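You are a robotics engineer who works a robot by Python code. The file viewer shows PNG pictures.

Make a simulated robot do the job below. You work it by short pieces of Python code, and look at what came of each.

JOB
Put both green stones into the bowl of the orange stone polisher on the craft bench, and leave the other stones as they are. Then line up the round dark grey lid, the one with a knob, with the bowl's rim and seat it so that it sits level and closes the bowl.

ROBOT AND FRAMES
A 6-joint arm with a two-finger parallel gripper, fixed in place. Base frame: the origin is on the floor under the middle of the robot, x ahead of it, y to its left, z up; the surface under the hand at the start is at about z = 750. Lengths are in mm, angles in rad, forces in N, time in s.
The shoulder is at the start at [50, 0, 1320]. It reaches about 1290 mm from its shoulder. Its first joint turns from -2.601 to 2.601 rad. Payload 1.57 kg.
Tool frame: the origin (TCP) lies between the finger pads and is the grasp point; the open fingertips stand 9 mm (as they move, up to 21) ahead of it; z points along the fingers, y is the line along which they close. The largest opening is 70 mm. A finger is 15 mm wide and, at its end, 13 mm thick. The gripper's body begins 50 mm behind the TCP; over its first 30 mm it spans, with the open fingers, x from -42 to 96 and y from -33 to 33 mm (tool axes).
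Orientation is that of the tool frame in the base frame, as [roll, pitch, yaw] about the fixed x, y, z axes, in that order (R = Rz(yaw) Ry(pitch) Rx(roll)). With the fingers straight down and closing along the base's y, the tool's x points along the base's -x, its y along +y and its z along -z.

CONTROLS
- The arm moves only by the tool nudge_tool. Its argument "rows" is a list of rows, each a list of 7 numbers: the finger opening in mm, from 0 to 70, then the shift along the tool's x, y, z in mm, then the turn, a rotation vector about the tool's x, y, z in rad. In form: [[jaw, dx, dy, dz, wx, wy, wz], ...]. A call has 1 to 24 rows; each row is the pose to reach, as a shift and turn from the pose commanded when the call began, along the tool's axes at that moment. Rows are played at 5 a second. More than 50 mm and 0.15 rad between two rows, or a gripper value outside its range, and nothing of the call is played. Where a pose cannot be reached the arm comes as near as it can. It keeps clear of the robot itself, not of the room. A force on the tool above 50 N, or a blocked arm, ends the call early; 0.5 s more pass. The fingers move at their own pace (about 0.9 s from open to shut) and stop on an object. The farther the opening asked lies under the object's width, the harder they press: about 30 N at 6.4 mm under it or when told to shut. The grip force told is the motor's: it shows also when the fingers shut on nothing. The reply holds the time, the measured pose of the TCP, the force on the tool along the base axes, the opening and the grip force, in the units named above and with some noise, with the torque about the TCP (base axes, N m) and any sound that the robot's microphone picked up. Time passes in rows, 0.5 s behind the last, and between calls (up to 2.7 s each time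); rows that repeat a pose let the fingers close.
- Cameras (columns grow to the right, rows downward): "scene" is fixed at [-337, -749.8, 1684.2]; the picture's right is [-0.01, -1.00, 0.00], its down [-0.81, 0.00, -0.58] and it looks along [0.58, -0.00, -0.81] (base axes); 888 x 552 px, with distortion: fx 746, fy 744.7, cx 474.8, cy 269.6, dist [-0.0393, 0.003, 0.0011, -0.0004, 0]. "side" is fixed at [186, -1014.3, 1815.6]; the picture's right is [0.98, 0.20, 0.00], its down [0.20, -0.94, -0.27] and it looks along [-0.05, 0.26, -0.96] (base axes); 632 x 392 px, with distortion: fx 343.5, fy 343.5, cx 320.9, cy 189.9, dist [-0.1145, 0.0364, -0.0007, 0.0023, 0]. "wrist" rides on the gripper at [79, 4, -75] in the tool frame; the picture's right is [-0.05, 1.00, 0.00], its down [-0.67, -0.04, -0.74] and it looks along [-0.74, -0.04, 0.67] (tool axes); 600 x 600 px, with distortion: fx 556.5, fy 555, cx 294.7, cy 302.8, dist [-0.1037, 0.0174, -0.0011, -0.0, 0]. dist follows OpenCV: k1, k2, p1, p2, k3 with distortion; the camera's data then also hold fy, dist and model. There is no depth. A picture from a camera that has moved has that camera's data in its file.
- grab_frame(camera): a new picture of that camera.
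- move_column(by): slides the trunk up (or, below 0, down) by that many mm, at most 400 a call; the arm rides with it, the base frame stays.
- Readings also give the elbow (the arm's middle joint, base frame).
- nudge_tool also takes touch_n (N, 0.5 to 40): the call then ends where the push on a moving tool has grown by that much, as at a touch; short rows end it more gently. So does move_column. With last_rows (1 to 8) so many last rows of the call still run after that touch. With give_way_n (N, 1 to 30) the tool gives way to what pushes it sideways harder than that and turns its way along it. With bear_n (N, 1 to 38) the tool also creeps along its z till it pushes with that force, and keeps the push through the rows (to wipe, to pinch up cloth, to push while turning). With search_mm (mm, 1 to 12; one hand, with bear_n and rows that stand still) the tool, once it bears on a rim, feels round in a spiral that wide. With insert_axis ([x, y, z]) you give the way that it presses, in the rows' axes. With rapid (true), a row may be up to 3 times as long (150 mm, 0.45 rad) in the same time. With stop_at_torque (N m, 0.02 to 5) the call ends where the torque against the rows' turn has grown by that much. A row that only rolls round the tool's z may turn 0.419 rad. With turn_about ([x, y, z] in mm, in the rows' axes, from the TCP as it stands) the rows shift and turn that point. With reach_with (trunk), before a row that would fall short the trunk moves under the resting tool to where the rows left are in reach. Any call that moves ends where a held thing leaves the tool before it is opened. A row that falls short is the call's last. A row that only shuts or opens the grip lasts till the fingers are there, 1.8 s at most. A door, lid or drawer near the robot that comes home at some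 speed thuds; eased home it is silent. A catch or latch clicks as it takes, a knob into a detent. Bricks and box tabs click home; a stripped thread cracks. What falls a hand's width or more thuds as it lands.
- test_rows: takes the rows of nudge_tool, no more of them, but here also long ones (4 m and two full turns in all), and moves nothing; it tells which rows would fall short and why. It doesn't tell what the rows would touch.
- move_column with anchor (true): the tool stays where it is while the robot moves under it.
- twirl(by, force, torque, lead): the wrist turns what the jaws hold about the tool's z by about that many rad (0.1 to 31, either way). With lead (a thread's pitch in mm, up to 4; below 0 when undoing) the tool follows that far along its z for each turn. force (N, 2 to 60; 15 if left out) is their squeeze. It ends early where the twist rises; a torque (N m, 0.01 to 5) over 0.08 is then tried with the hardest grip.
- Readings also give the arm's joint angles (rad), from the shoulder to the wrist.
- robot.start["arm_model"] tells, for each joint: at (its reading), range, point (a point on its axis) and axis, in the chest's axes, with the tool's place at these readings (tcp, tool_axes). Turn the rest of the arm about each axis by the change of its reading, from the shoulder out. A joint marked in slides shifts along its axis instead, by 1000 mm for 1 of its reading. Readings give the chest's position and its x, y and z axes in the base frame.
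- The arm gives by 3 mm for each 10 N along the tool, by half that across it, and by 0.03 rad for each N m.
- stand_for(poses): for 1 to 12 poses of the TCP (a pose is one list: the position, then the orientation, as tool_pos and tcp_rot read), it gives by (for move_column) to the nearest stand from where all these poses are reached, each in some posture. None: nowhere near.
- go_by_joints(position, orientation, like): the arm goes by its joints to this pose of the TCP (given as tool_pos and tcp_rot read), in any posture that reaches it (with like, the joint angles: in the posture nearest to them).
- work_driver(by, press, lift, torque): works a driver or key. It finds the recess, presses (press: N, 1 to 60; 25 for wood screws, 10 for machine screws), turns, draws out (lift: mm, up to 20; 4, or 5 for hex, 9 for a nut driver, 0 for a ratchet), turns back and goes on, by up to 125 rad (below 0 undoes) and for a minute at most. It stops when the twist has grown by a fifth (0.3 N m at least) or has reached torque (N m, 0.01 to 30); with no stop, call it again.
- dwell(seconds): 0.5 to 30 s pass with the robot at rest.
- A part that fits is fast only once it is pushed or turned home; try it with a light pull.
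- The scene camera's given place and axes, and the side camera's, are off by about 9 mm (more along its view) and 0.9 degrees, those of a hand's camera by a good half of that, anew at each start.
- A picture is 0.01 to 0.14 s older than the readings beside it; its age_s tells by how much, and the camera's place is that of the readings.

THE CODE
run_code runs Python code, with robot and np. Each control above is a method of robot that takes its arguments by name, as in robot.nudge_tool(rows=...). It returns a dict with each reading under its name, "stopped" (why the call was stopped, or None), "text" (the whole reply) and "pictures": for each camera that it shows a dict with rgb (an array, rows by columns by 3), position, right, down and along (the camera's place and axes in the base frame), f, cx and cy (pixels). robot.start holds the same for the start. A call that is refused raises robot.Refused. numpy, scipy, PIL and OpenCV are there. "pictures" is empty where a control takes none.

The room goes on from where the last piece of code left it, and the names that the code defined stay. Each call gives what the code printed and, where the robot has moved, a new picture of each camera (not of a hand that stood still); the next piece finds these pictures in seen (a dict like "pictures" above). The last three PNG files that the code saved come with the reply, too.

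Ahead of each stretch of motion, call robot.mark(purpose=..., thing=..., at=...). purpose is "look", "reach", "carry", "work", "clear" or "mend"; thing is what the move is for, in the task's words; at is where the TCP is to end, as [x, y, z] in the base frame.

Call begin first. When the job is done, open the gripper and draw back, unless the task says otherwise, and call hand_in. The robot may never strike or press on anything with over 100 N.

Request:
begin()

```text
The code runs in /workdir/runs/start0.
time_s: 0.0
tool_pos: [149.4, -601.0, 1133.6]
tcp_rot: [3.14, -0.001, -3.14]
contact_force: [0.6, 1.1, 0.6]
torque: [-0.02, 0.0, -0.01]
grip_width: 69.5
grip_force: 0.0
joint angles: [1.405, 0.0, 0.077, 0.052, 0.0, -1.571, -1.405]
elbow: [134.3, -500.5, 1321.3]
trunk travel left (down, up): [-815.0, 155.0]
chest position: [-0.5, 0.1, 1319.9]
chest axes: [[1.0, 0.0, 0.0001], [0.0, 1.0, 0.0], [-0.0001, 0.0, 1.0]]
at 0 s; pictures: scene, wrist, side
```

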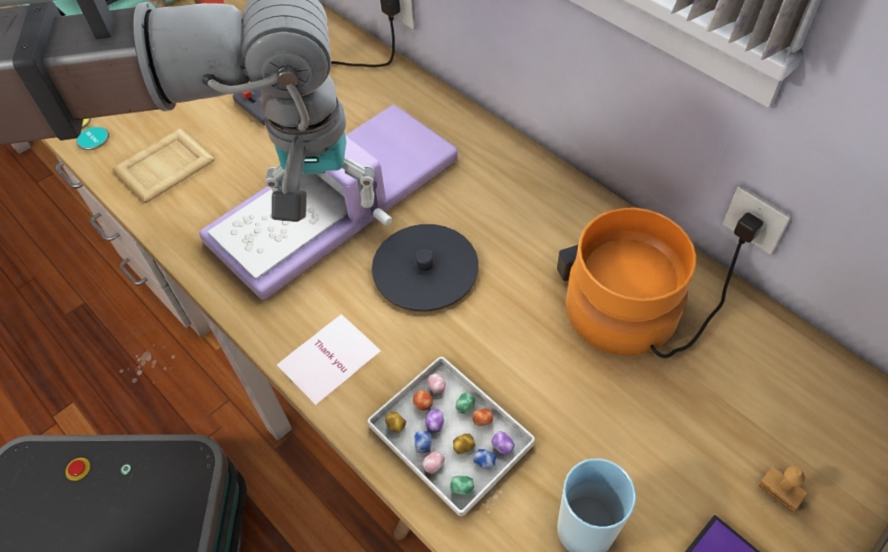

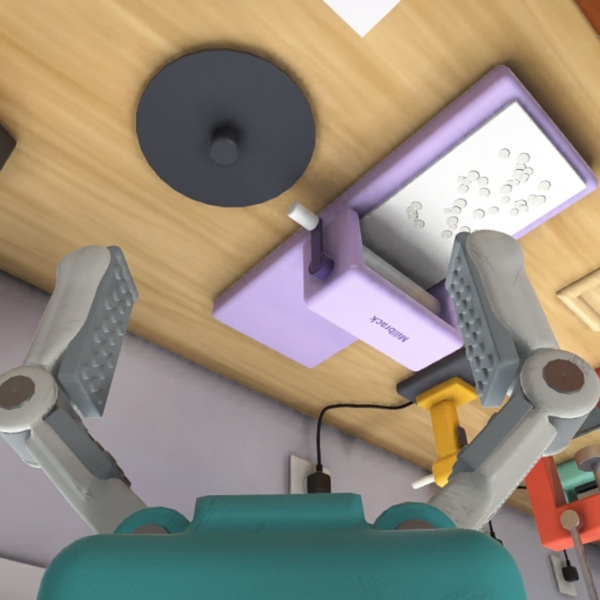

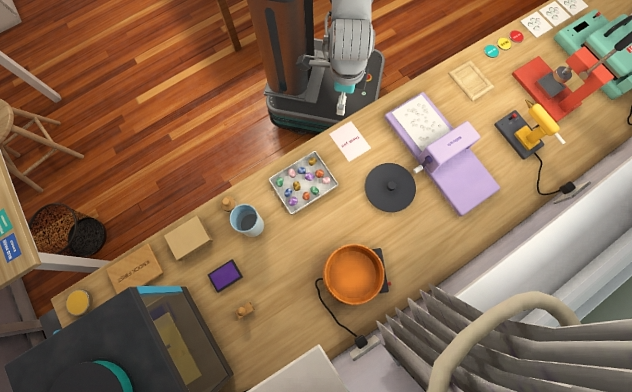

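```python
import cv2, pprint
from PIL import Image
s=robot.start
print(s.keys())
pprint.pprint(s['arm_model'])
for k,p in s['pictures'].items():
    print(k,{a:(b if a!='rgb' else b.shape) for a,b in p.items()})
def crop(p,box,scale,name):
    im=Image.fromarray(p['rgb']).crop(box)
    im=im.resize((im.width*scale,im.height*scale),Image.BICUBIC); im.save(name)
P0=s['pictures']
crop(P0['scene'],(350,340,550,530),5,'a.png')
crop(P0['scene'],(540,190,740,380),5,'b.png')
crop(P0['side'],(260,130,430,320),6,'c.png')
```

```text
dict_keys(['stopped', 'text', 'time_s', 'tool_pos', 'tcp_rot', 'contact_force', 'torque', 'grip_width', 'grip_force', 'joint angles', 'elbow', 'trunk travel left (down, up)', 'chest position', 'chest axes', 'pictures', 'arm_model'])
{'at': [1.40499, 0.0, 0.07732, 0.05166, -0.00017, -1.5708, -1.40499],
 'axis': [[-0.0001, 0.0, -1.0],
          [0.0, 0.0, 0.0],
          [0.165, -0.9863, 0.0],
          [0.165, -0.9863, 0.0],
          [0.165, -0.9863, 0.0],
          [-0.9863, -0.165, 0.0002],
          [-0.0002, 0.0, -1.0]],
 'point': [[50.1, 0.0, -109.8],
           [50.1, 0.0, 0.2],
           [122.2, -431.3, 0.2],
           [134.0, -501.9, 0.2],
           [134.0, -501.9, 0.2],
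           [150.5, -600.5, 0.2],
           [150.5, -600.5, -64.8]],
 'range': [[-2.56563, 2.56563],
           [0.0, 0.0],
           [0.0, 0.31416],
           [0.0, 0.31416],
           [-2.86234, 2.86234],
           [-2.00713, 2.00713],
           [-3.00197, 3.00197]],
 'slides': [False, False, True, True, False, False, False],
 'tcp': [150.5, -600.5, -185.9],
 'tool_axes': [[-1.0, 0.0, 0.0002], [0.0, 1.0, 0.0], [-0.0002, 0.0, -1.0]]}
scene {'position': array([-337. , -749.8, 1684.2]), 'right': array([-0.0059, -1.    ,  0.    ]), 'down': array([-0.8127,  0.0048, -0.5827]), 'along': array([ 0.5826, -0.0035, -0.8127]), 'f': 746.0, 'cx': 474.8, 'cy': 269.6, 'fy': 744.7, 'dist': array([-0.0393,  0.003 ,  0.0011, -0.0004,  0.    ]), 'model': 'radial', 'age_s': 0.024, 'rgb': (552, 888, 3)}
wrist {'position': array([  70.4, -595.2, 1207.8]), 'right': array([ 5.280e-02,  9.986e-01, -7.000e-04]), 'down': array([ 0.6669, -0.0347,  0.7443]), 'along': array([ 0.7432, -0.0399, -0.6679]), 'f': 556.5, 'cx': 294.7, 'cy': 302.8, 'fy': 555.0, 'dist': array([-0.1037,  0.0174, -0.0011, -0.    ,  0.    ]), 'model': 'radial', 'age_s': 0.037, 'rgb': (600, 600, 3)}
side {'position': array([  186. , -1014.3,  1815.6]), 'right': array([0.9793, 0.2025, 0.    ]), 'down': array([ 0.1952, -0.9438, -0.2669]), 'along': array([-0.0541,  0.2613, -0.9637]), 'f': 343.5, 'cx': 320.9, 'cy': 189.9, 'fy': 343.5, 'dist': array([-0.1145,  0.0364, -0.0007,  0.0023,  0.    ]), 'model': 'radial', 'age_s': 0.035, 'rgb': (392, 632, 3)}
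at 0 s; pictures: a.png, b.png, c.png
```

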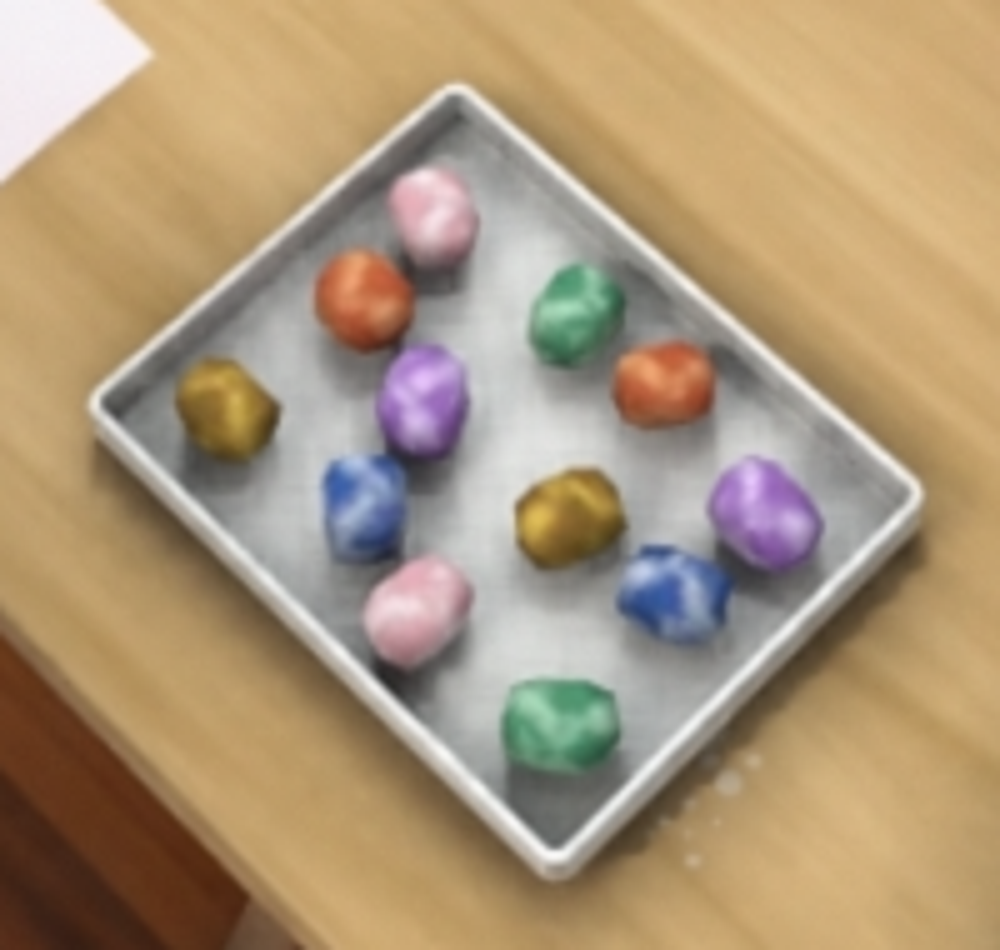

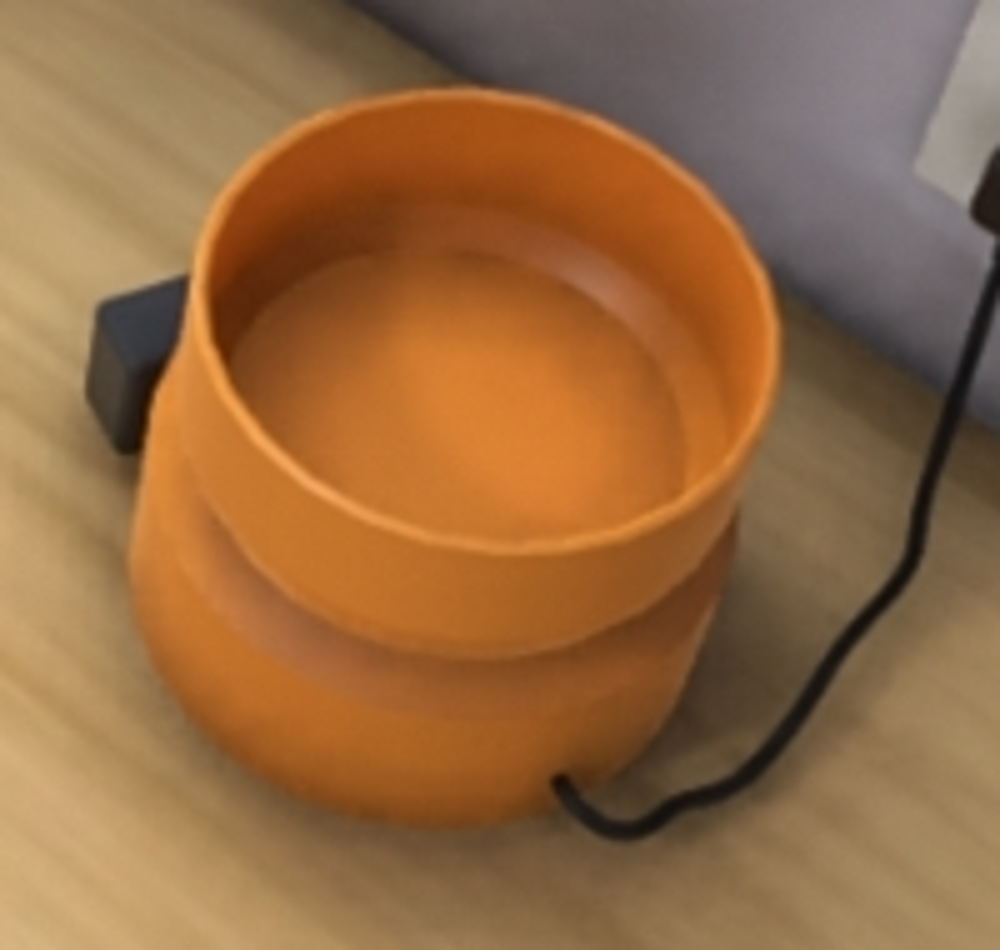

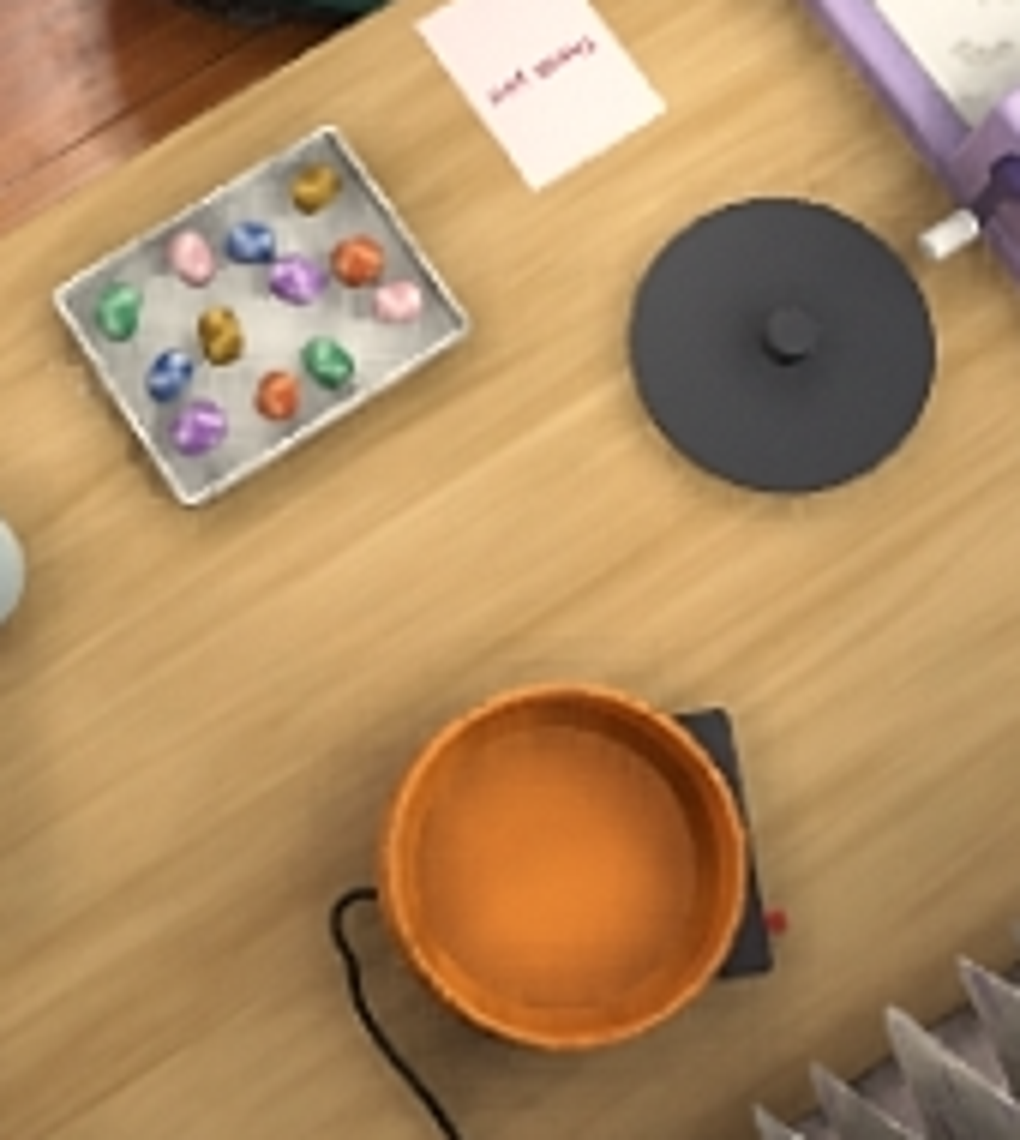

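```python
from scipy.spatial.transform import Rotation as Rot
from scipy.optimize import least_squares
np.set_printoptions(precision=3,suppress=True)
def KK(p): return np.array([[p['f'],0,p['cx']],[0,p['fy'],p['cy']],[0,0,1.]])
def RR(p):
    M=np.array([p['right'],p['down'],p['along']],float); u,_,vt=np.linalg.svd(M); return u@vt
def ray(p,uv):
    n=cv2.undistortPoints(np.array(uv,float).reshape(-1,1,2),KK(p),np.array(p['dist'],float)).reshape(-1,2)
    d=np.c_[n,np.ones(len(n))]@RR(p); d/=np.linalg.norm(d,axis=1)[:,None]
    return d if np.ndim(uv)>1 else d[0]
def onz(p,uv,z):
    d=ray(p,uv); o=np.array(p['position']); t=(z-o[2])/d[...,2]
    return o+d*np.asarray(t)[...,None]
def proj(p,X):
    X=np.array(X,float); Y=(X.reshape(-1,3)-p['position'])@RR(p).T
    uv=cv2.projectPoints(Y,np.zeros(3),np.zeros(3),KK(p),np.array(p['dist'],float))[0].reshape(-1,2)
    return uv if X.ndim>1 else uv[0]
def tri(obs):
    A=np.zeros((3,3));b=np.zeros(3)
    for p,uv in obs:
        d=ray(p,uv);M=np.eye(3)-np.outer(d,d);A+=M;b+=M@p['position']
    X=np.linalg.solve(A,b)
    return X,[np.round(proj(p,X)-uv,1) for p,uv in obs]
sc,sd,w0=P0['scene'],P0['side'],P0['wrist']
A=lambda x,y:(350+x/5-.5,340+y/5-.5)
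C=lambda x,y:(260+x/6-.5,130+y/6-.5)
pts={'g1':(A(577,314),C(328,362)),'g2':(A(561,725),C(119,311)),'pink1':(A(434,215),C(397,301)),'or1':(A(364,300),C(357,260)),'or2':(A(664,385),C(278,395)),'pur1':(A(423,401),C(296,280)),'gold1':(A(227,410),C(315,187)),'gold2':(A(570,517),C(220,335)),'blue1':(A(365,507),C(251,242)),'blue2':(A(674,595),C(170,375)),'pink2':(A(417,612),C(191,257)),'pur2':(A(765,513),C(199,427)),
'c1':(A(456,89),C(467,324)),'c2':(A(918,494),C(189,502)),'c3':(A(555,866),C(57,297)),'c4':(A(94,405),C(329,128))}
for k,(a,c) in pts.items(): print(k,*tri([(sc,a),(sd,c)]))
print('card',tri([(sc,A(153,54)),(sd,C(666,108)),(w0,(362,37))]))
print('card',tri([(sc,A(153,54)),(sd,C(538,190))]))
crop(sc,(360,210,490,325),8,'a.png')
crop(w0,(120,30,330,220),5,'b.png')
```

```text
g1 [ 104.631 -736.146  763.13 ] [array([-2.2, -1.1]), array([-0.6,  0.8])]
g2 [ -10.194 -732.205  766.611] [array([-2.5, -1.3]), array([-0.7,  0.9])]
pink1 [ 133.707 -696.657  765.296] [array([-2.4, -1.3]), array([-0.7,  0.9])]
or1 [ 108.186 -678.435  765.393] [array([-2.4, -1.3]), array([-0.6,  0.9])]
or2 [  82.764 -759.485  765.113] [array([-2.1, -1.1]), array([-0.6,  0.8])]
pur1 [  78.64  -695.469  764.955] [array([-2.1, -1.1]), array([-0.6,  0.8])]
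gold1 [  77.11  -642.561  764.452] [array([-2.8, -1.5]), array([-0.7,  1.1])]
gold2 [  45.508 -734.237  766.113] [array([-2.4, -1.3]), array([-0.7,  0.9])]
blue1 [  49.832 -680.072  763.918] [array([-2.9, -1.5]), array([-0.8,  1.1])]
blue2 [  24.32  -760.957  765.624] [array([-2.5, -1.3]), array([-0.7,  0.9])]
pink2 [  20.386 -694.861  765.25 ] [array([-2.6, -1.4]), array([-0.7,  1. ])]
pur2 [  45.935 -785.235  766.54 ] [array([-2.2, -1.1]), array([-0.6,  0.8])]
c1 [ 172.653 -701.868  765.847] [array([-2.3, -1.2]), array([-0.7,  1. ])]
c2 [  50.059 -825.403  768.194] [array([-2.1, -1. ]), array([-0.6,  0.8])]
c3 [ -45.139 -730.793  764.534] [array([-2.6, -1.3]), array([-0.7,  0.9])]
c4 [  77.755 -607.731  766.098] [array([-2.5, -1.4]), array([-0.6,  1. ])]
card (array([ 251.121, -564.775,  713.575]), [array([-29.5, -22.5]), array([-4.5,  8.2]), array([-20.2, -23.7])])
card (array([ 195.994, -612.923,  745.93 ]), [array([-2.6, -1.5]), array([-0.7,  1.1])])
at 0 s; pictures: a.png, b.png
```

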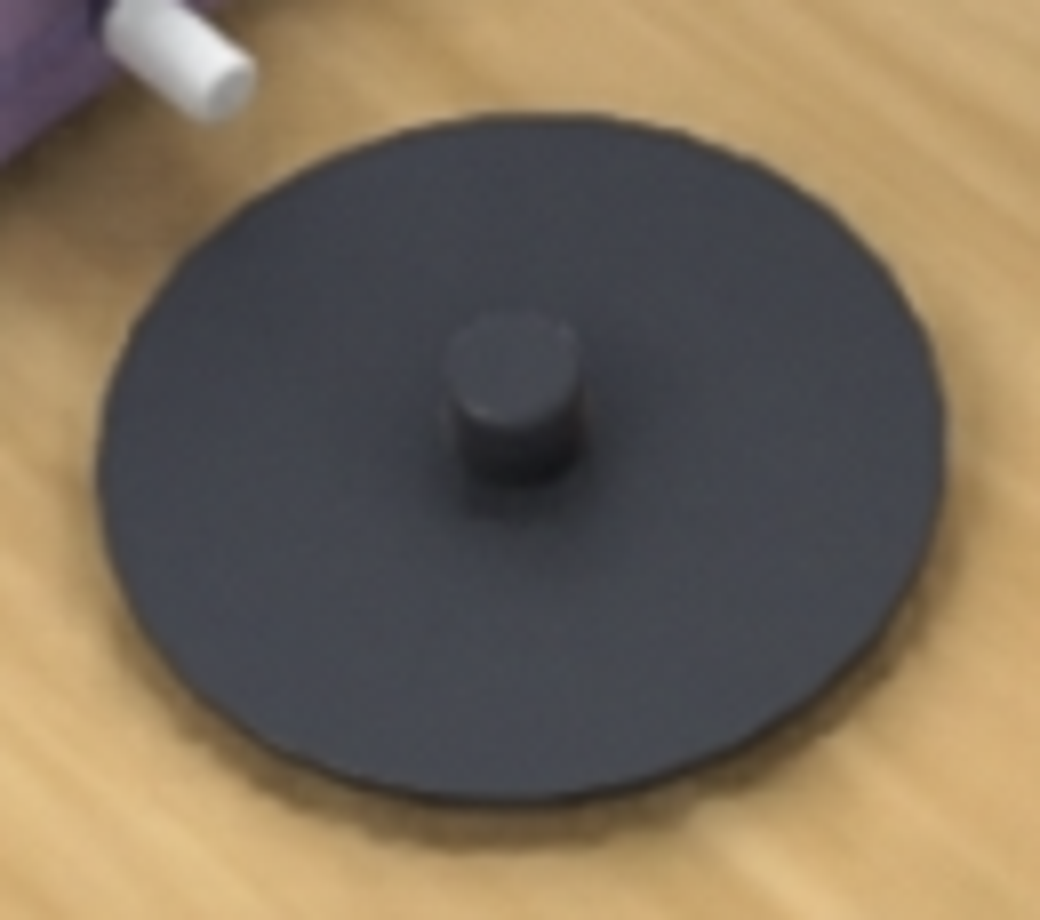

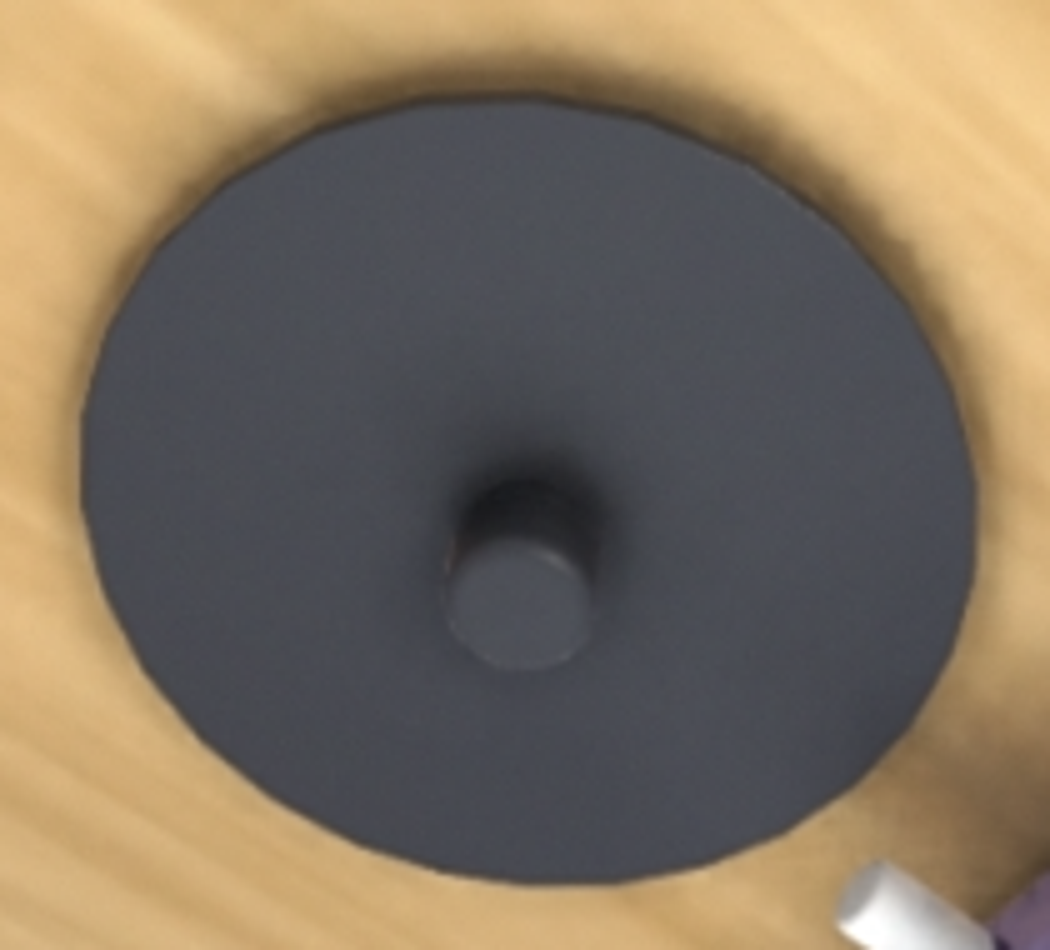

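```python
from scipy.ndimage import map_coordinates, gaussian_filter
def contour(mask,seed):
    n,l=cv2.connectedComponents(mask.astype(np.uint8)); m=(l==l[seed[1],seed[0]]).astype(np.uint8)
    cs,_=cv2.findContours(m,cv2.RETR_EXTERNAL,cv2.CHAIN_APPROX_NONE); return max(cs,key=len)[:,0,:].astype(float)
def fitc(X):
    a=np.c_[2*X[:,:2],np.ones(len(X))]; s=np.linalg.lstsq(a,(X[:,:2]**2).sum(1),rcond=None)[0]
    r=np.sqrt(s[2]+s[0]**2+s[1]**2); return np.array([s[0],s[1],r,np.std(np.linalg.norm(X[:,:2]-s[:2],axis=1))])
lidc={}
for k,p,seed in [('sc',sc,(400,270)),('sd',sd,(378,188)),('w',w0,(170,120))]:
    im=p['rgb'].astype(int); m=(im[...,0]-im[...,2]<25)&(im[...,0]<125)
    c=contour(m,seed); lidc[k]=c
    for z in (750,760,770): print(k,z,fitc(onz(p,c,z)))
print('knob',tri([(sc,(360+511/8-.5,210+366/8-.5)),(sd,C(791,333)),(w0,(120+520/5-.5,30+603/5-.5))]))
print('card',tri([(sc,A(153,54)),(sd,C(538,190)),(w0,(362,37))]))
B=lambda x,y:(540+x/5-.5,190+y/5-.5)
rs=np.array([B(*q) for q in [(455,92),(560,107),(660,160),(740,240),(773,340),(755,430),(700,495),(620,533),(520,547),(410,532),(310,485),(235,405),(200,300),(215,210),(280,140),(360,105)]])
rd=np.array([C(*q) for q in [(565,690),(690,738),(741,865),(690,992),(565,1043),(440,992),(387,865),(440,738)]])
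for z in (860,880,890,900,920): print(z,fitc(onz(sc,rs,z)),fitc(onz(sd,rd,z)))
print('cup',tri([(sc,(597,492)),(sd,(244,217))]))
crop(sc,(220,0,420,240),4,'a.png')
crop(sd,(300,230,632,392),3,'b.png')
```

```text
sc 750 [ 340.872 -676.414   81.704    0.608]
sc 760 [ 333.616 -677.199   80.829    0.602]
sc 770 [ 326.36  -677.985   79.954    0.595]
sd 750 [ 343.25  -669.847   79.373    0.941]
sd 760 [ 341.774 -673.079   78.628    0.932]
sd 770 [ 340.298 -676.312   77.883    0.923]
w 750 [ 343.825 -674.228   82.596    0.394]
w 760 [ 337.853 -672.502   80.792    0.386]
w 770 [ 331.88  -670.776   78.987    0.377]
knob (array([ 341.784, -673.817,  777.161]), [array([-1.3, -0.6]), array([-0.3,  0.5]), array([-0.3, -0.1])])
card (array([ 217.177, -590.818,  744.475]), [array([-16.7, -13.6]), array([ 6.7, -3.6]), array([-51.2, -51.5])])
860 [ 283.549 -977.546   79.413    0.468] [ 267.356 -968.114   80.093    0.845]
880 [ 268.491 -972.02    77.486    0.457] [ 265.653 -969.08    78.417    0.827]
890 [ 260.961 -969.257   76.522    0.451] [ 264.802 -969.564   77.579    0.818]
900 [ 253.432 -966.493   75.559    0.446] [ 263.95  -970.047   76.741    0.81 ]
920 [ 238.374 -960.967   73.632    0.434] [ 262.248 -971.013   75.064    0.792]
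cup (array([ -61.167, -883.098,  881.773]), [array([-2. , -0.9]), array([-0.5,  0.6])])
at 0 s; pictures: a.png, b.png
```

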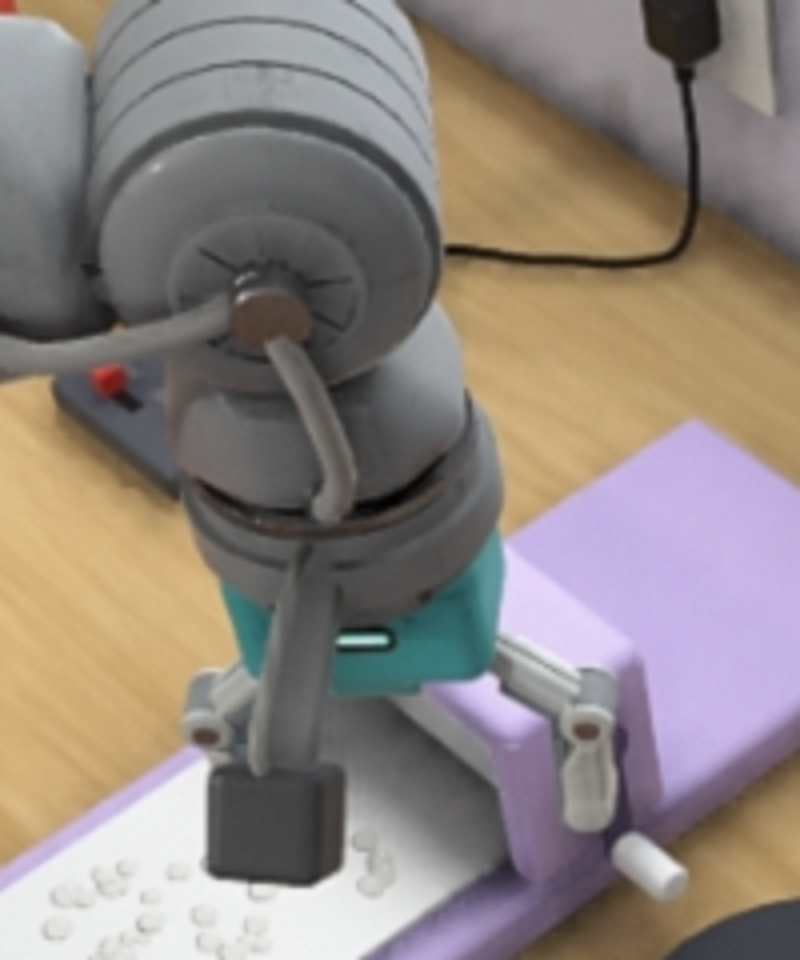

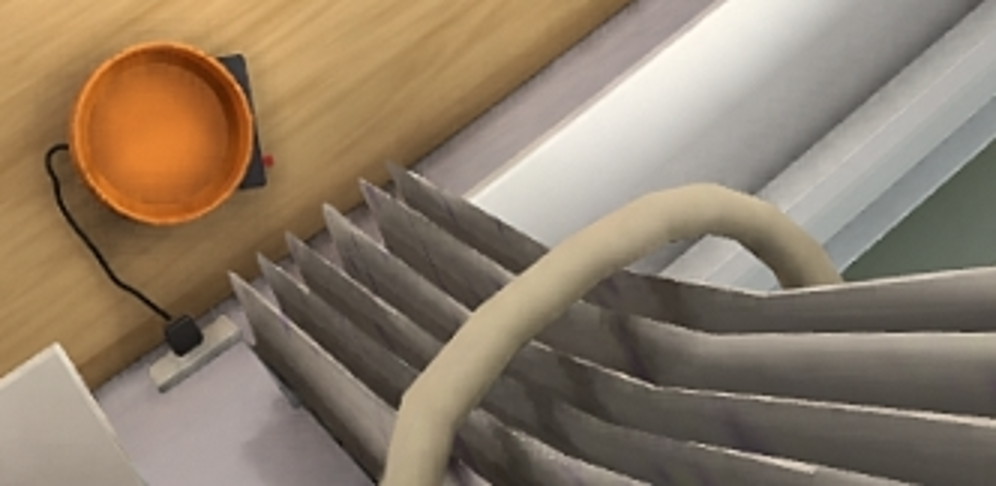

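```python
def Rdown(a):
    # a: direction (deg) of the closing line (tool y) in the base xy plane
    a=np.radians(a); y=np.array([np.cos(a),np.sin(a),0]); z=np.array([0,0,-1.]); return np.c_[np.cross(y,z),y,z]
def rpy(R): return Rot.from_matrix(R).as_euler('xyz')
cur={'p':np.array(s['tool_pos'],float),'R':Rot.from_euler('xyz',s['tcp_rot']).as_matrix(),'j':70.}
def row(p,R,j):
    return [float(j),*map(float,cur['R'].T@(np.array(p)-cur['p'])),*map(float,Rot.from_matrix(cur['R'].T@R).as_rotvec())]
for tp in ([85,-680,880],[105,-736,775],[-10,-732,775],[265,-970,880],[342,-674,790]):
    print(tp,robot.test_rows(rows=[row(tp,Rdown(0),40)])['text'])
print(robot.stand_for(poses=[[*tp,*rpy(Rdown(0))] for tp in ([85,-680,880],[105,-736,775],[265,-970,940])])['text'])
def ortho(p,x0,x1,y0,y1,z,k):
    xs=np.arange(x0,x1,1/k); ys=np.arange(y1,y0,-1/k); X,Y=np.meshgrid(xs,ys)
    uv=proj(p,np.c_[X.ravel(),Y.ravel(),np.full(X.size,z)]).astype(np.float32).reshape(*X.shape,2)
    return cv2.remap(p['rgb'],uv[...,0],uv[...,1],cv2.INTER_CUBIC)
Image.fromarray(ortho(sc,-60,190,-840,-590,765,4)).save('a.png')
```

```text
[85, -680, 880] would fall short: row 1 (row 1: the arm can't take that pose from this posture; short by 273.0 mm and 1.571 rad; no clear posture reaches the last pose from here; with reach_with the robot looks for a place from which the rows are in reach)
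[105, -736, 775] would fall short: row 1 (row 1: the arm can't take that pose from this posture; short by 385.0 mm and 1.571 rad; no clear posture reaches the last pose from here; with reach_with the robot looks for a place from which the rows are in reach)
[-10, -732, 775] would fall short: row 1 (row 1: the arm can't take that pose from this posture; short by 413.0 mm and 1.571 rad; no clear posture reaches the last pose from here; with reach_with the robot looks for a place from which the rows are in reach)
[265, -970, 880] would fall short: row 1 (row 1: the arm can't take that pose from this posture; short by 460.0 mm and 1.571 rad; no clear posture reaches the last pose from here; with reach_with the robot looks for a place from which the rows are in reach)
[342, -674, 790] would fall short: row 1 (row 1: the arm can't take that pose from this posture; short by 400.0 mm and 1.571 rad; no clear posture reaches the last pose from here; with reach_with the robot looks for a place from which the rows are in reach)
by: None
at 0 s; pictures: scene, wrist, side, a.png
```

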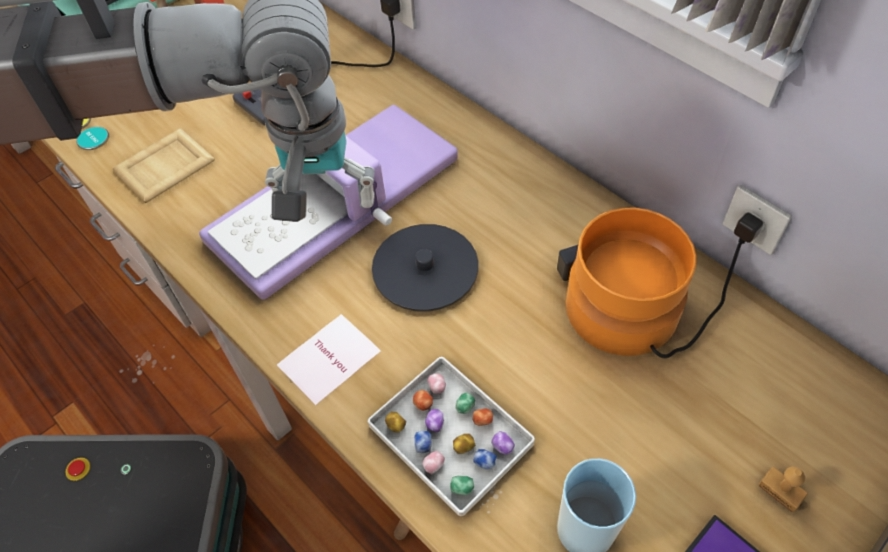

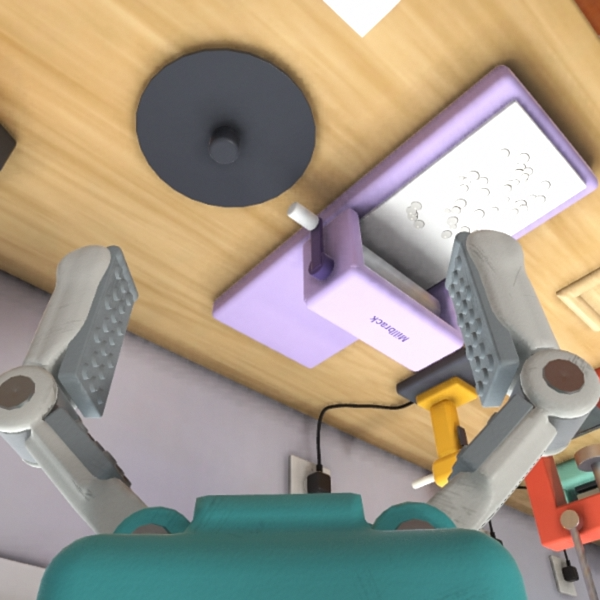

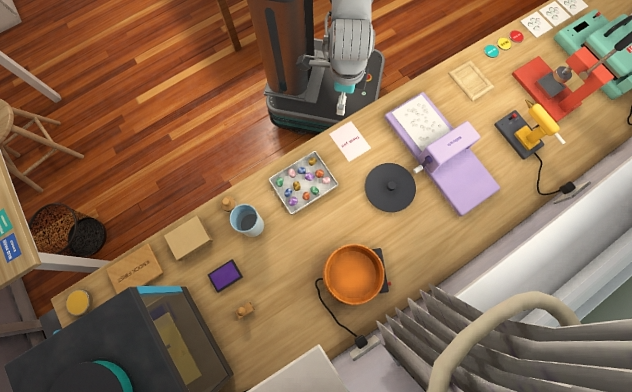

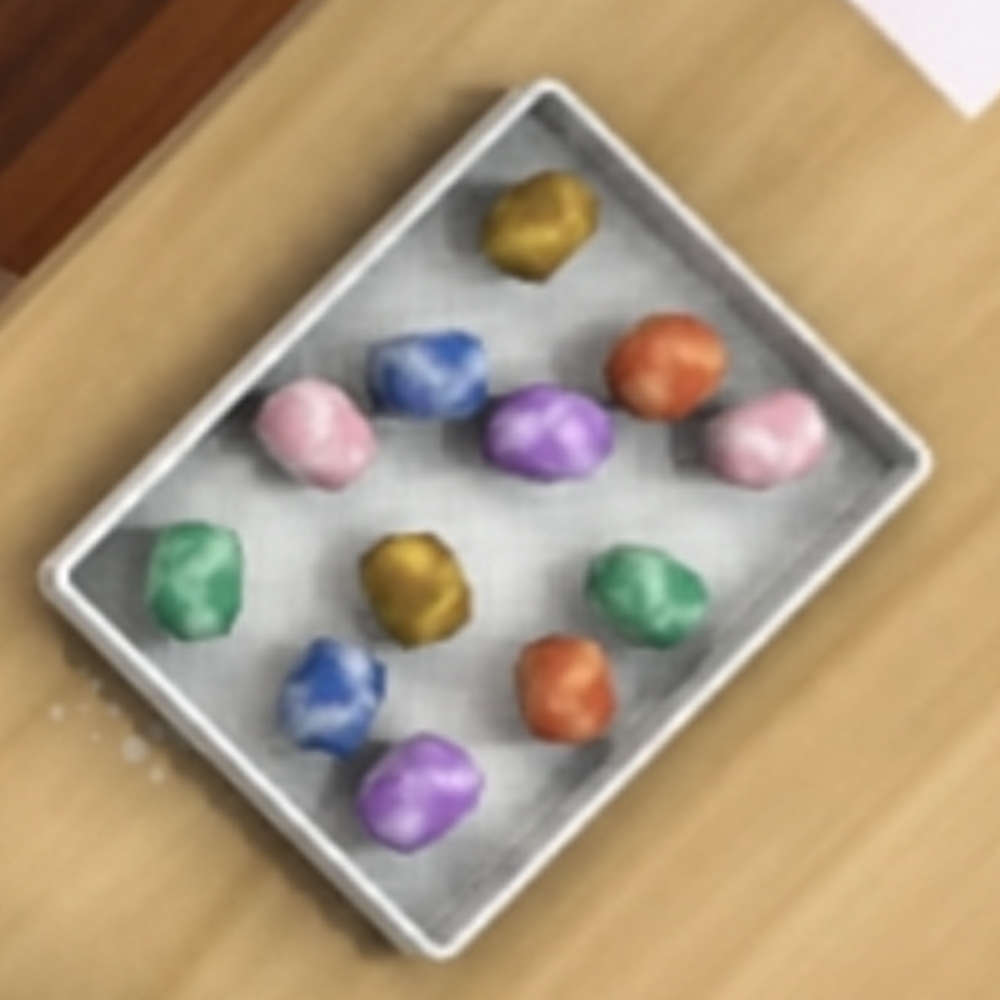

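```python
z0=cur['p'][2]
for dz in (0,-10,-20,-30,-40,-60,-80,-120,20,40,60,100):
    print(dz,robot.test_rows(rows=[row([85,-680,z0+dz],Rdown(0),40)])['text'][:200])
for tp in ([85,-680,880],[105,-736,775],[-10,-732,775],[265,-970,880],[342,-674,790]):
    print(tp,robot.stand_for(poses=[[*tp,*rpy(Rdown(0))]])['text'])
print(robot.test_rows(rows=[[70,0,0,10*i,0,0,0] for i in range(1,20)])['text'])
```

```text
0 every row is in reach
-10 would fall short: row 1 (row 1: the arm can't take that pose from this posture; short by 78.0 mm and 1.204 rad; no clear posture reaches the last pose from here; with reach_with the robot looks for a 
-20 would fall short: row 1 (row 1: the arm can't take that pose from this posture; short by 92.0 mm and 1.379 rad; no clear posture reaches the last pose from here; with reach_with the robot looks for a 
-30 would fall short: row 1 (row 1: the arm can't take that pose from this posture; short by 97.0 mm and 1.431 rad; no clear posture reaches the last pose from here; with reach_with the robot looks for a 
-40 would fall short: row 1 (row 1: the arm can't take that pose from this posture; short by 104.0 mm and 1.484 rad; no clear posture reaches the last pose from here; with reach_with the robot looks for a
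-60 would fall short: row 1 (row 1: the arm can't take that pose from this posture; short by 115.0 mm and 1.518 rad; no clear posture reaches the last pose from here; with reach_with the robot looks for a
-80 would fall short: row 1 (row 1: the arm can't take that pose from this posture; short by 127.0 mm and 1.518 rad; no clear posture reaches the last pose from here; with reach_with the robot looks for a
-120 would fall short: row 1 (row 1: the arm can't take that pose from this posture; short by 156.0 mm and 1.553 rad; no clear posture reaches the last pose from here; with reach_with the robot looks for a
20 would fall short: row 1 (row 1: the arm can't take that pose from this posture; short by 95.0 mm and 1.431 rad; no clear posture reaches the last pose from here; with reach_with the robot looks for a 
40 would fall short: row 1 (row 1: the arm can't take that pose from this posture; short by 106.0 mm and 1.518 rad; no clear posture reaches the last pose from here; with reach_with the robot looks for a
60 would fall short: row 1 (row 1: the arm can't take that pose from this posture; short by 116.0 mm and 1.518 rad; no clear posture reaches the last pose from here; with reach_with the robot looks for a
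100 would fall short: row 1 (row 1: the arm can't take that pose from this posture; short by 142.0 mm and 1.553 rad; the last pose is in reach with the trunk moved by 100.0 mm; with reach_with the robot l
[85, -680, 880] by: None
[105, -736, 775] by: None
[-10, -732, 775] by: None
[265, -970, 880] by: None
[342, -674, 790] by: None
would fall short: row 1, 2, 3, 4, 5, 6, 7, 8, 9, 10, 11, 12, 13, 14, 15, 16, 17, 18, 19 (row 1: the arm can't take that pose from this posture; short by 10.0 mm and 0.0 rad; no clear posture reaches the last pose from here; with reach_with the robot looks for a place from which the rows are in reach)
at 0 s; pictures: scene, wrist, side
```

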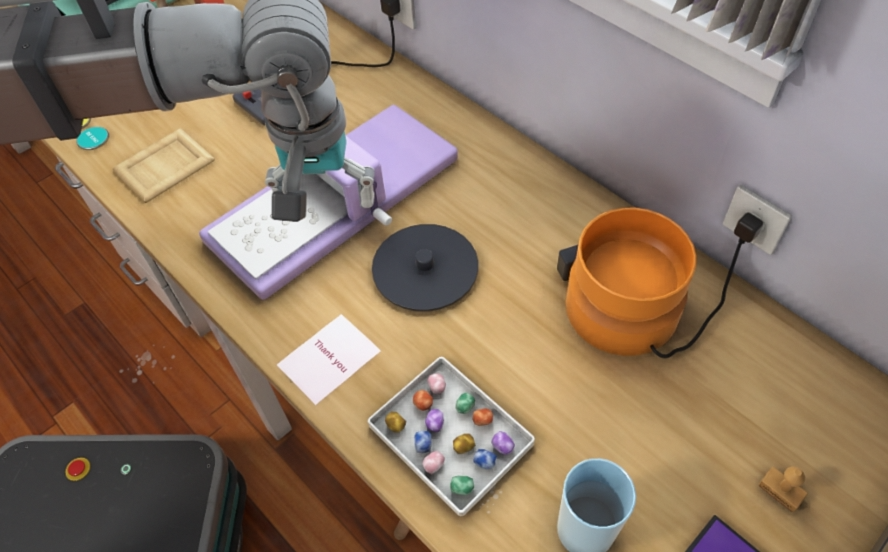

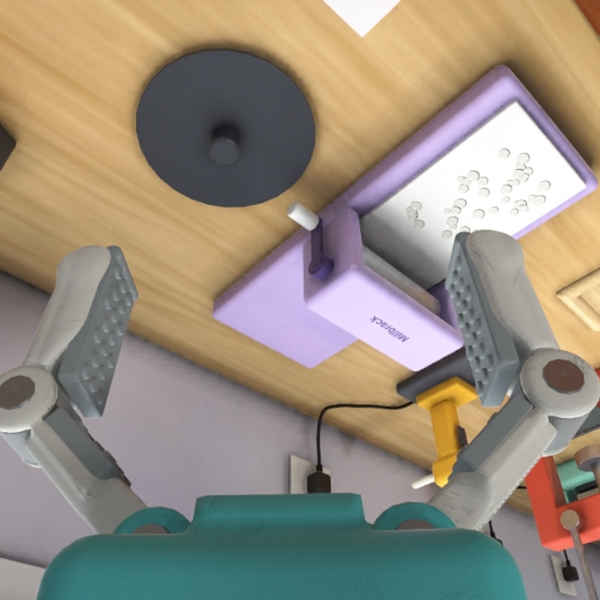

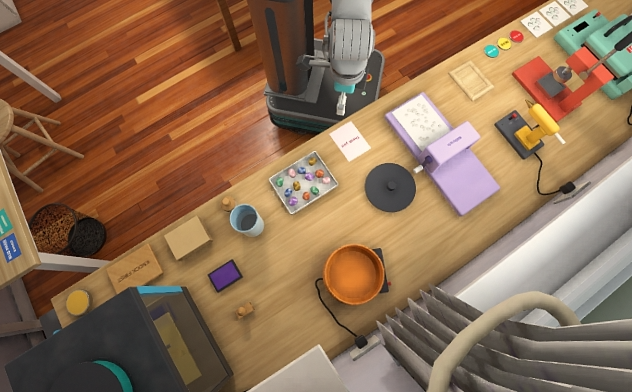

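```python
cur={'p':np.array([149.8,-600.6,1133.8]),'a':90.,'R':Rdown(90),'j':70.}
for tp,a in (([265,-970],0),([265,-970],85),([-10,-732],0),([342,-674],30)):
    print(tp,robot.test_rows(rows=[row([*tp,cur['p'][2]],Rdown(a),40)])['text'])
LOG=[]
def show(r):
    print({k:r.get(k) for k in ('stopped','time_s','tool_pos','tcp_rot','contact_force','torque','grip_width','grip_force')})
    for l in r['text'].split('\n'):
        if any(w in l.lower() for w in ('sound','short','stop','heard')): print('  >>',l)
def snap(name,r=None):
    d={}
    for c in ('wrist','scene','side'):
        g=robot.grab_frame(camera=c); d[c]=g['pictures'][c]
    d['name']=name; d['p']=cur['p'].copy(); d['a']=cur['a']; d['r']=r; d['g']=g; LOG.append(d); return d
def level(x,y,a=None,j=None,vmax=42,n=None,**kw):
    a=cur['a'] if a is None else a; j=cur['j'] if j is None else j
    p1=np.array([x,y,cur['p'][2]]); D=np.linalg.norm(p1-cur['p']); da=a-cur['a']
    if n is None: n=int(max(2,np.ceil(1.5*D/vmax),np.ceil(1.5*abs(np.radians(da))/0.14)))
    rows=[]
    for i in range(1,n+1):
        t=i/n; u=3*t*t-2*t**3
        rows.append(row(cur['p']+(p1-cur['p'])*u,Rdown(cur['a']+da*u),j))
    r=robot.nudge_tool(rows=rows,**kw); cur.update(p=p1,a=a,R=Rdown(a),j=j); show(r); return r
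def col(z,**kw):
    r=robot.move_column(by=float(z-cur['p'][2]),**kw); cur['p']=cur['p'].copy()
    cur['p'][2]=z if not r['stopped'] else r['tool_pos'][2]; show(r); return r
LOG.append(dict(P0,name='start',p=cur['p'].copy(),a=90.,r=s))
robot.mark(purpose='reach',thing='first green stone',at=[104,-735,778])
r=level(104,-735,85,36); snap('over_g1',r)
r=col(835); snap('low_g1',r); print(r['text'])
```

```text
[265, -970] every row is in reach
[265, -970] every row is in reach
[-10, -732] every row is in reach
[342, -674] every row is in reach
{'stopped': None, 'time_s': 1.5, 'tool_pos': [111.8, -717.9, 1136.1], 'tcp_rot': [3.138, 0.004, 3.069], 'contact_force': [0.2, 0.8, 0.1], 'torque': [-0.03, -0.02, 0.03], 'grip_width': 35.9, 'grip_force': 0.0}
  >> out of reach, approached as far as the arm can: row 5 (row 5: the arm can't take that pose from this posture; short by 9.0 mm and 0.0 rad)
{'stopped': None, 'time_s': 5.4, 'tool_pos': [110.4, -716.7, 834.6], 'tcp_rot': [3.138, 0.002, 3.069], 'contact_force': [0.4, -0.2, 0.5], 'torque': [0.03, -0.01, -0.02], 'grip_width': 35.9, 'grip_force': 0.0}
time_s: 5.4
tool_pos: [110.4, -716.7, 834.6]
tcp_rot: [3.138, 0.002, 3.069]
contact_force: [0.4, -0.2, 0.5]
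torque: [0.03, -0.01, -0.02]
grip_width: 35.9
grip_force: 0.0
joint angles: [1.487, 0.0, 0.133, 0.108, 0.002, -1.574, -1.415]
elbow: [98.8, -620.5, 1019.5]
trunk travel left (down, up): [-516.0, 454.0]
chest position: [-0.2, 1.3, 1020.1]
chest axes: [[1.0, 0.0, 0.0001], [0.0, 1.0, 0.0], [-0.0001, 0.0, 1.0]]
at 5 s; pictures: scene, wrist, side
```

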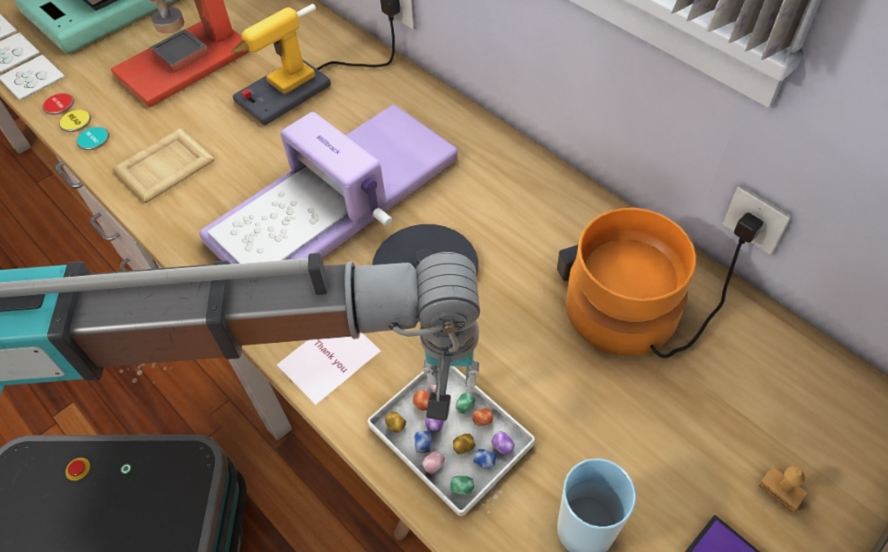

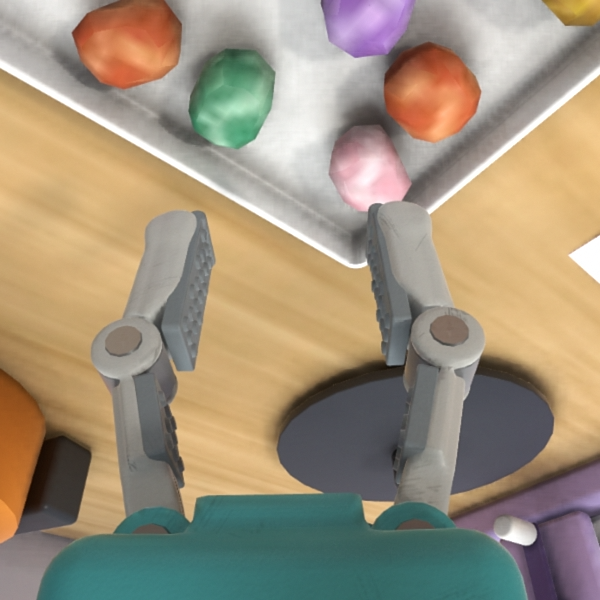

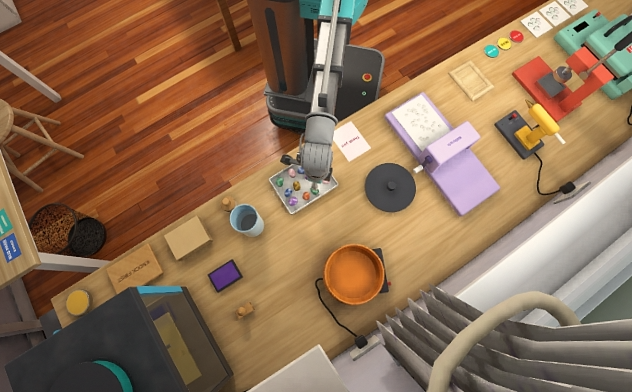

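```python
print(LOG[1]['r']['text']); print(LOG[-1]['g']['text'])
for i in range(3):
    g=robot.grab_frame(camera='wrist'); p=g['pictures']['wrist']; print(g.get('tool_pos'),g.get('tcp_rot'),p['position'],p['along'],p['right'])
Image.fromarray(LOG[1]['wrist']['rgb']).save('a.png')
crop(LOG[2]['wrist'],(0,0,500,300),3,'b.png')
for rows in ([[36,5,-19,0,0,0,0]],[[36,-150,-260,0,0,0,0]],[[36,-15*i,-26*i,0,0,0,0] for i in range(1,11)],[[36,-150,-260,1,0,0,0]],[[36,-150,-260,-1,0,0,0]],[[36,-150,-260,2,0,0,0]],[[36,-150,-260,-2,0,0,0]]):
    print(rows[-1],robot.test_rows(rows=rows)['text'][:150])
for dz in (-6,-4,-3,-2,-1,1,2,3,4,6): print(dz,robot.test_rows(rows=[[36,0,0,dz,0,0,0]])['text'][:130])
```

```text
time_s: 1.5
tool_pos: [111.8, -717.9, 1136.1]
tcp_rot: [3.138, 0.004, 3.069]
contact_force: [0.2, 0.8, 0.1]
torque: [-0.03, -0.02, 0.03]
grip_width: 35.9
grip_force: 0.0
joint angles: [1.489, 0.0, 0.133, 0.108, 0.003, -1.576, -1.415]
elbow: [103.1, -618.9, 1319.4]
out of reach, approached as far as the arm can: row 5 (row 5: the arm can't take that pose from this posture; short by 9.0 mm and 0.0 rad)
joints allow a turn about the tool's z of: [4.363, -1.571]
trunk travel left (down, up): [-815.0, 155.0]
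chest position: [-0.4, 0.3, 1319.9]
chest axes: [[1.0, 0.0, 0.0], [0.0, 1.0, -0.0002], [0.0, 0.0002, 1.0]]
taken
None None [  31.8 -707.7  909.7] [ 0.739 -0.092 -0.667] [0.127 0.992 0.004]
None None [  31.8 -707.7  909.7] [ 0.739 -0.092 -0.667] [0.127 0.992 0.004]
None None [  31.8 -707.7  909.7] [ 0.739 -0.092 -0.667] [0.127 0.992 0.004]
[36, 5, -19, 0, 0, 0, 0] every row is in reach
[36, -150, -260, 0, 0, 0, 0] every row is in reach
[36, -150, -260, 0, 0, 0, 0] every row is in reach
[36, -150, -260, 1, 0, 0, 0] every row is in reach
[36, -150, -260, -1, 0, 0, 0] every row is in reach
[36, -150, -260, 2, 0, 0, 0] would fall short: row 1 (row 1: the arm can't take that pose from this posture; short by 108.0 mm and 0.0 rad; no clear posture reaches the last pose 
[36, -150, -260, -2, 0, 0, 0] every row is in reach
-6 would fall short: row 1 (row 1: the arm can't take that pose from this posture; short by 6.0 mm and 0.0 rad; no clear posture reac
-4 would fall short: row 1 (row 1: the arm can't take that pose from this posture; short by 4.0 mm and 0.0 rad; no clear posture reac
-3 would fall short: row 1 (row 1: the arm can't take that pose from this posture; short by 3.0 mm and 0.0 rad; no clear posture reac
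-2 every row is in reach
-1 every row is in reach
1 every row is in reach
2 every row is in reach
3 every row is in reach
4 would fall short: row 1 (row 1: the arm can't take that pose from this posture; short by 4.0 mm and 0.0 rad; no clear posture reac
6 would fall short: row 1 (row 1: the arm can't take that pose from this posture; short by 6.0 mm and 0.0 rad; no clear posture reac
at 5 s; pictures: scene, wrist, side, a.png, b.png
```

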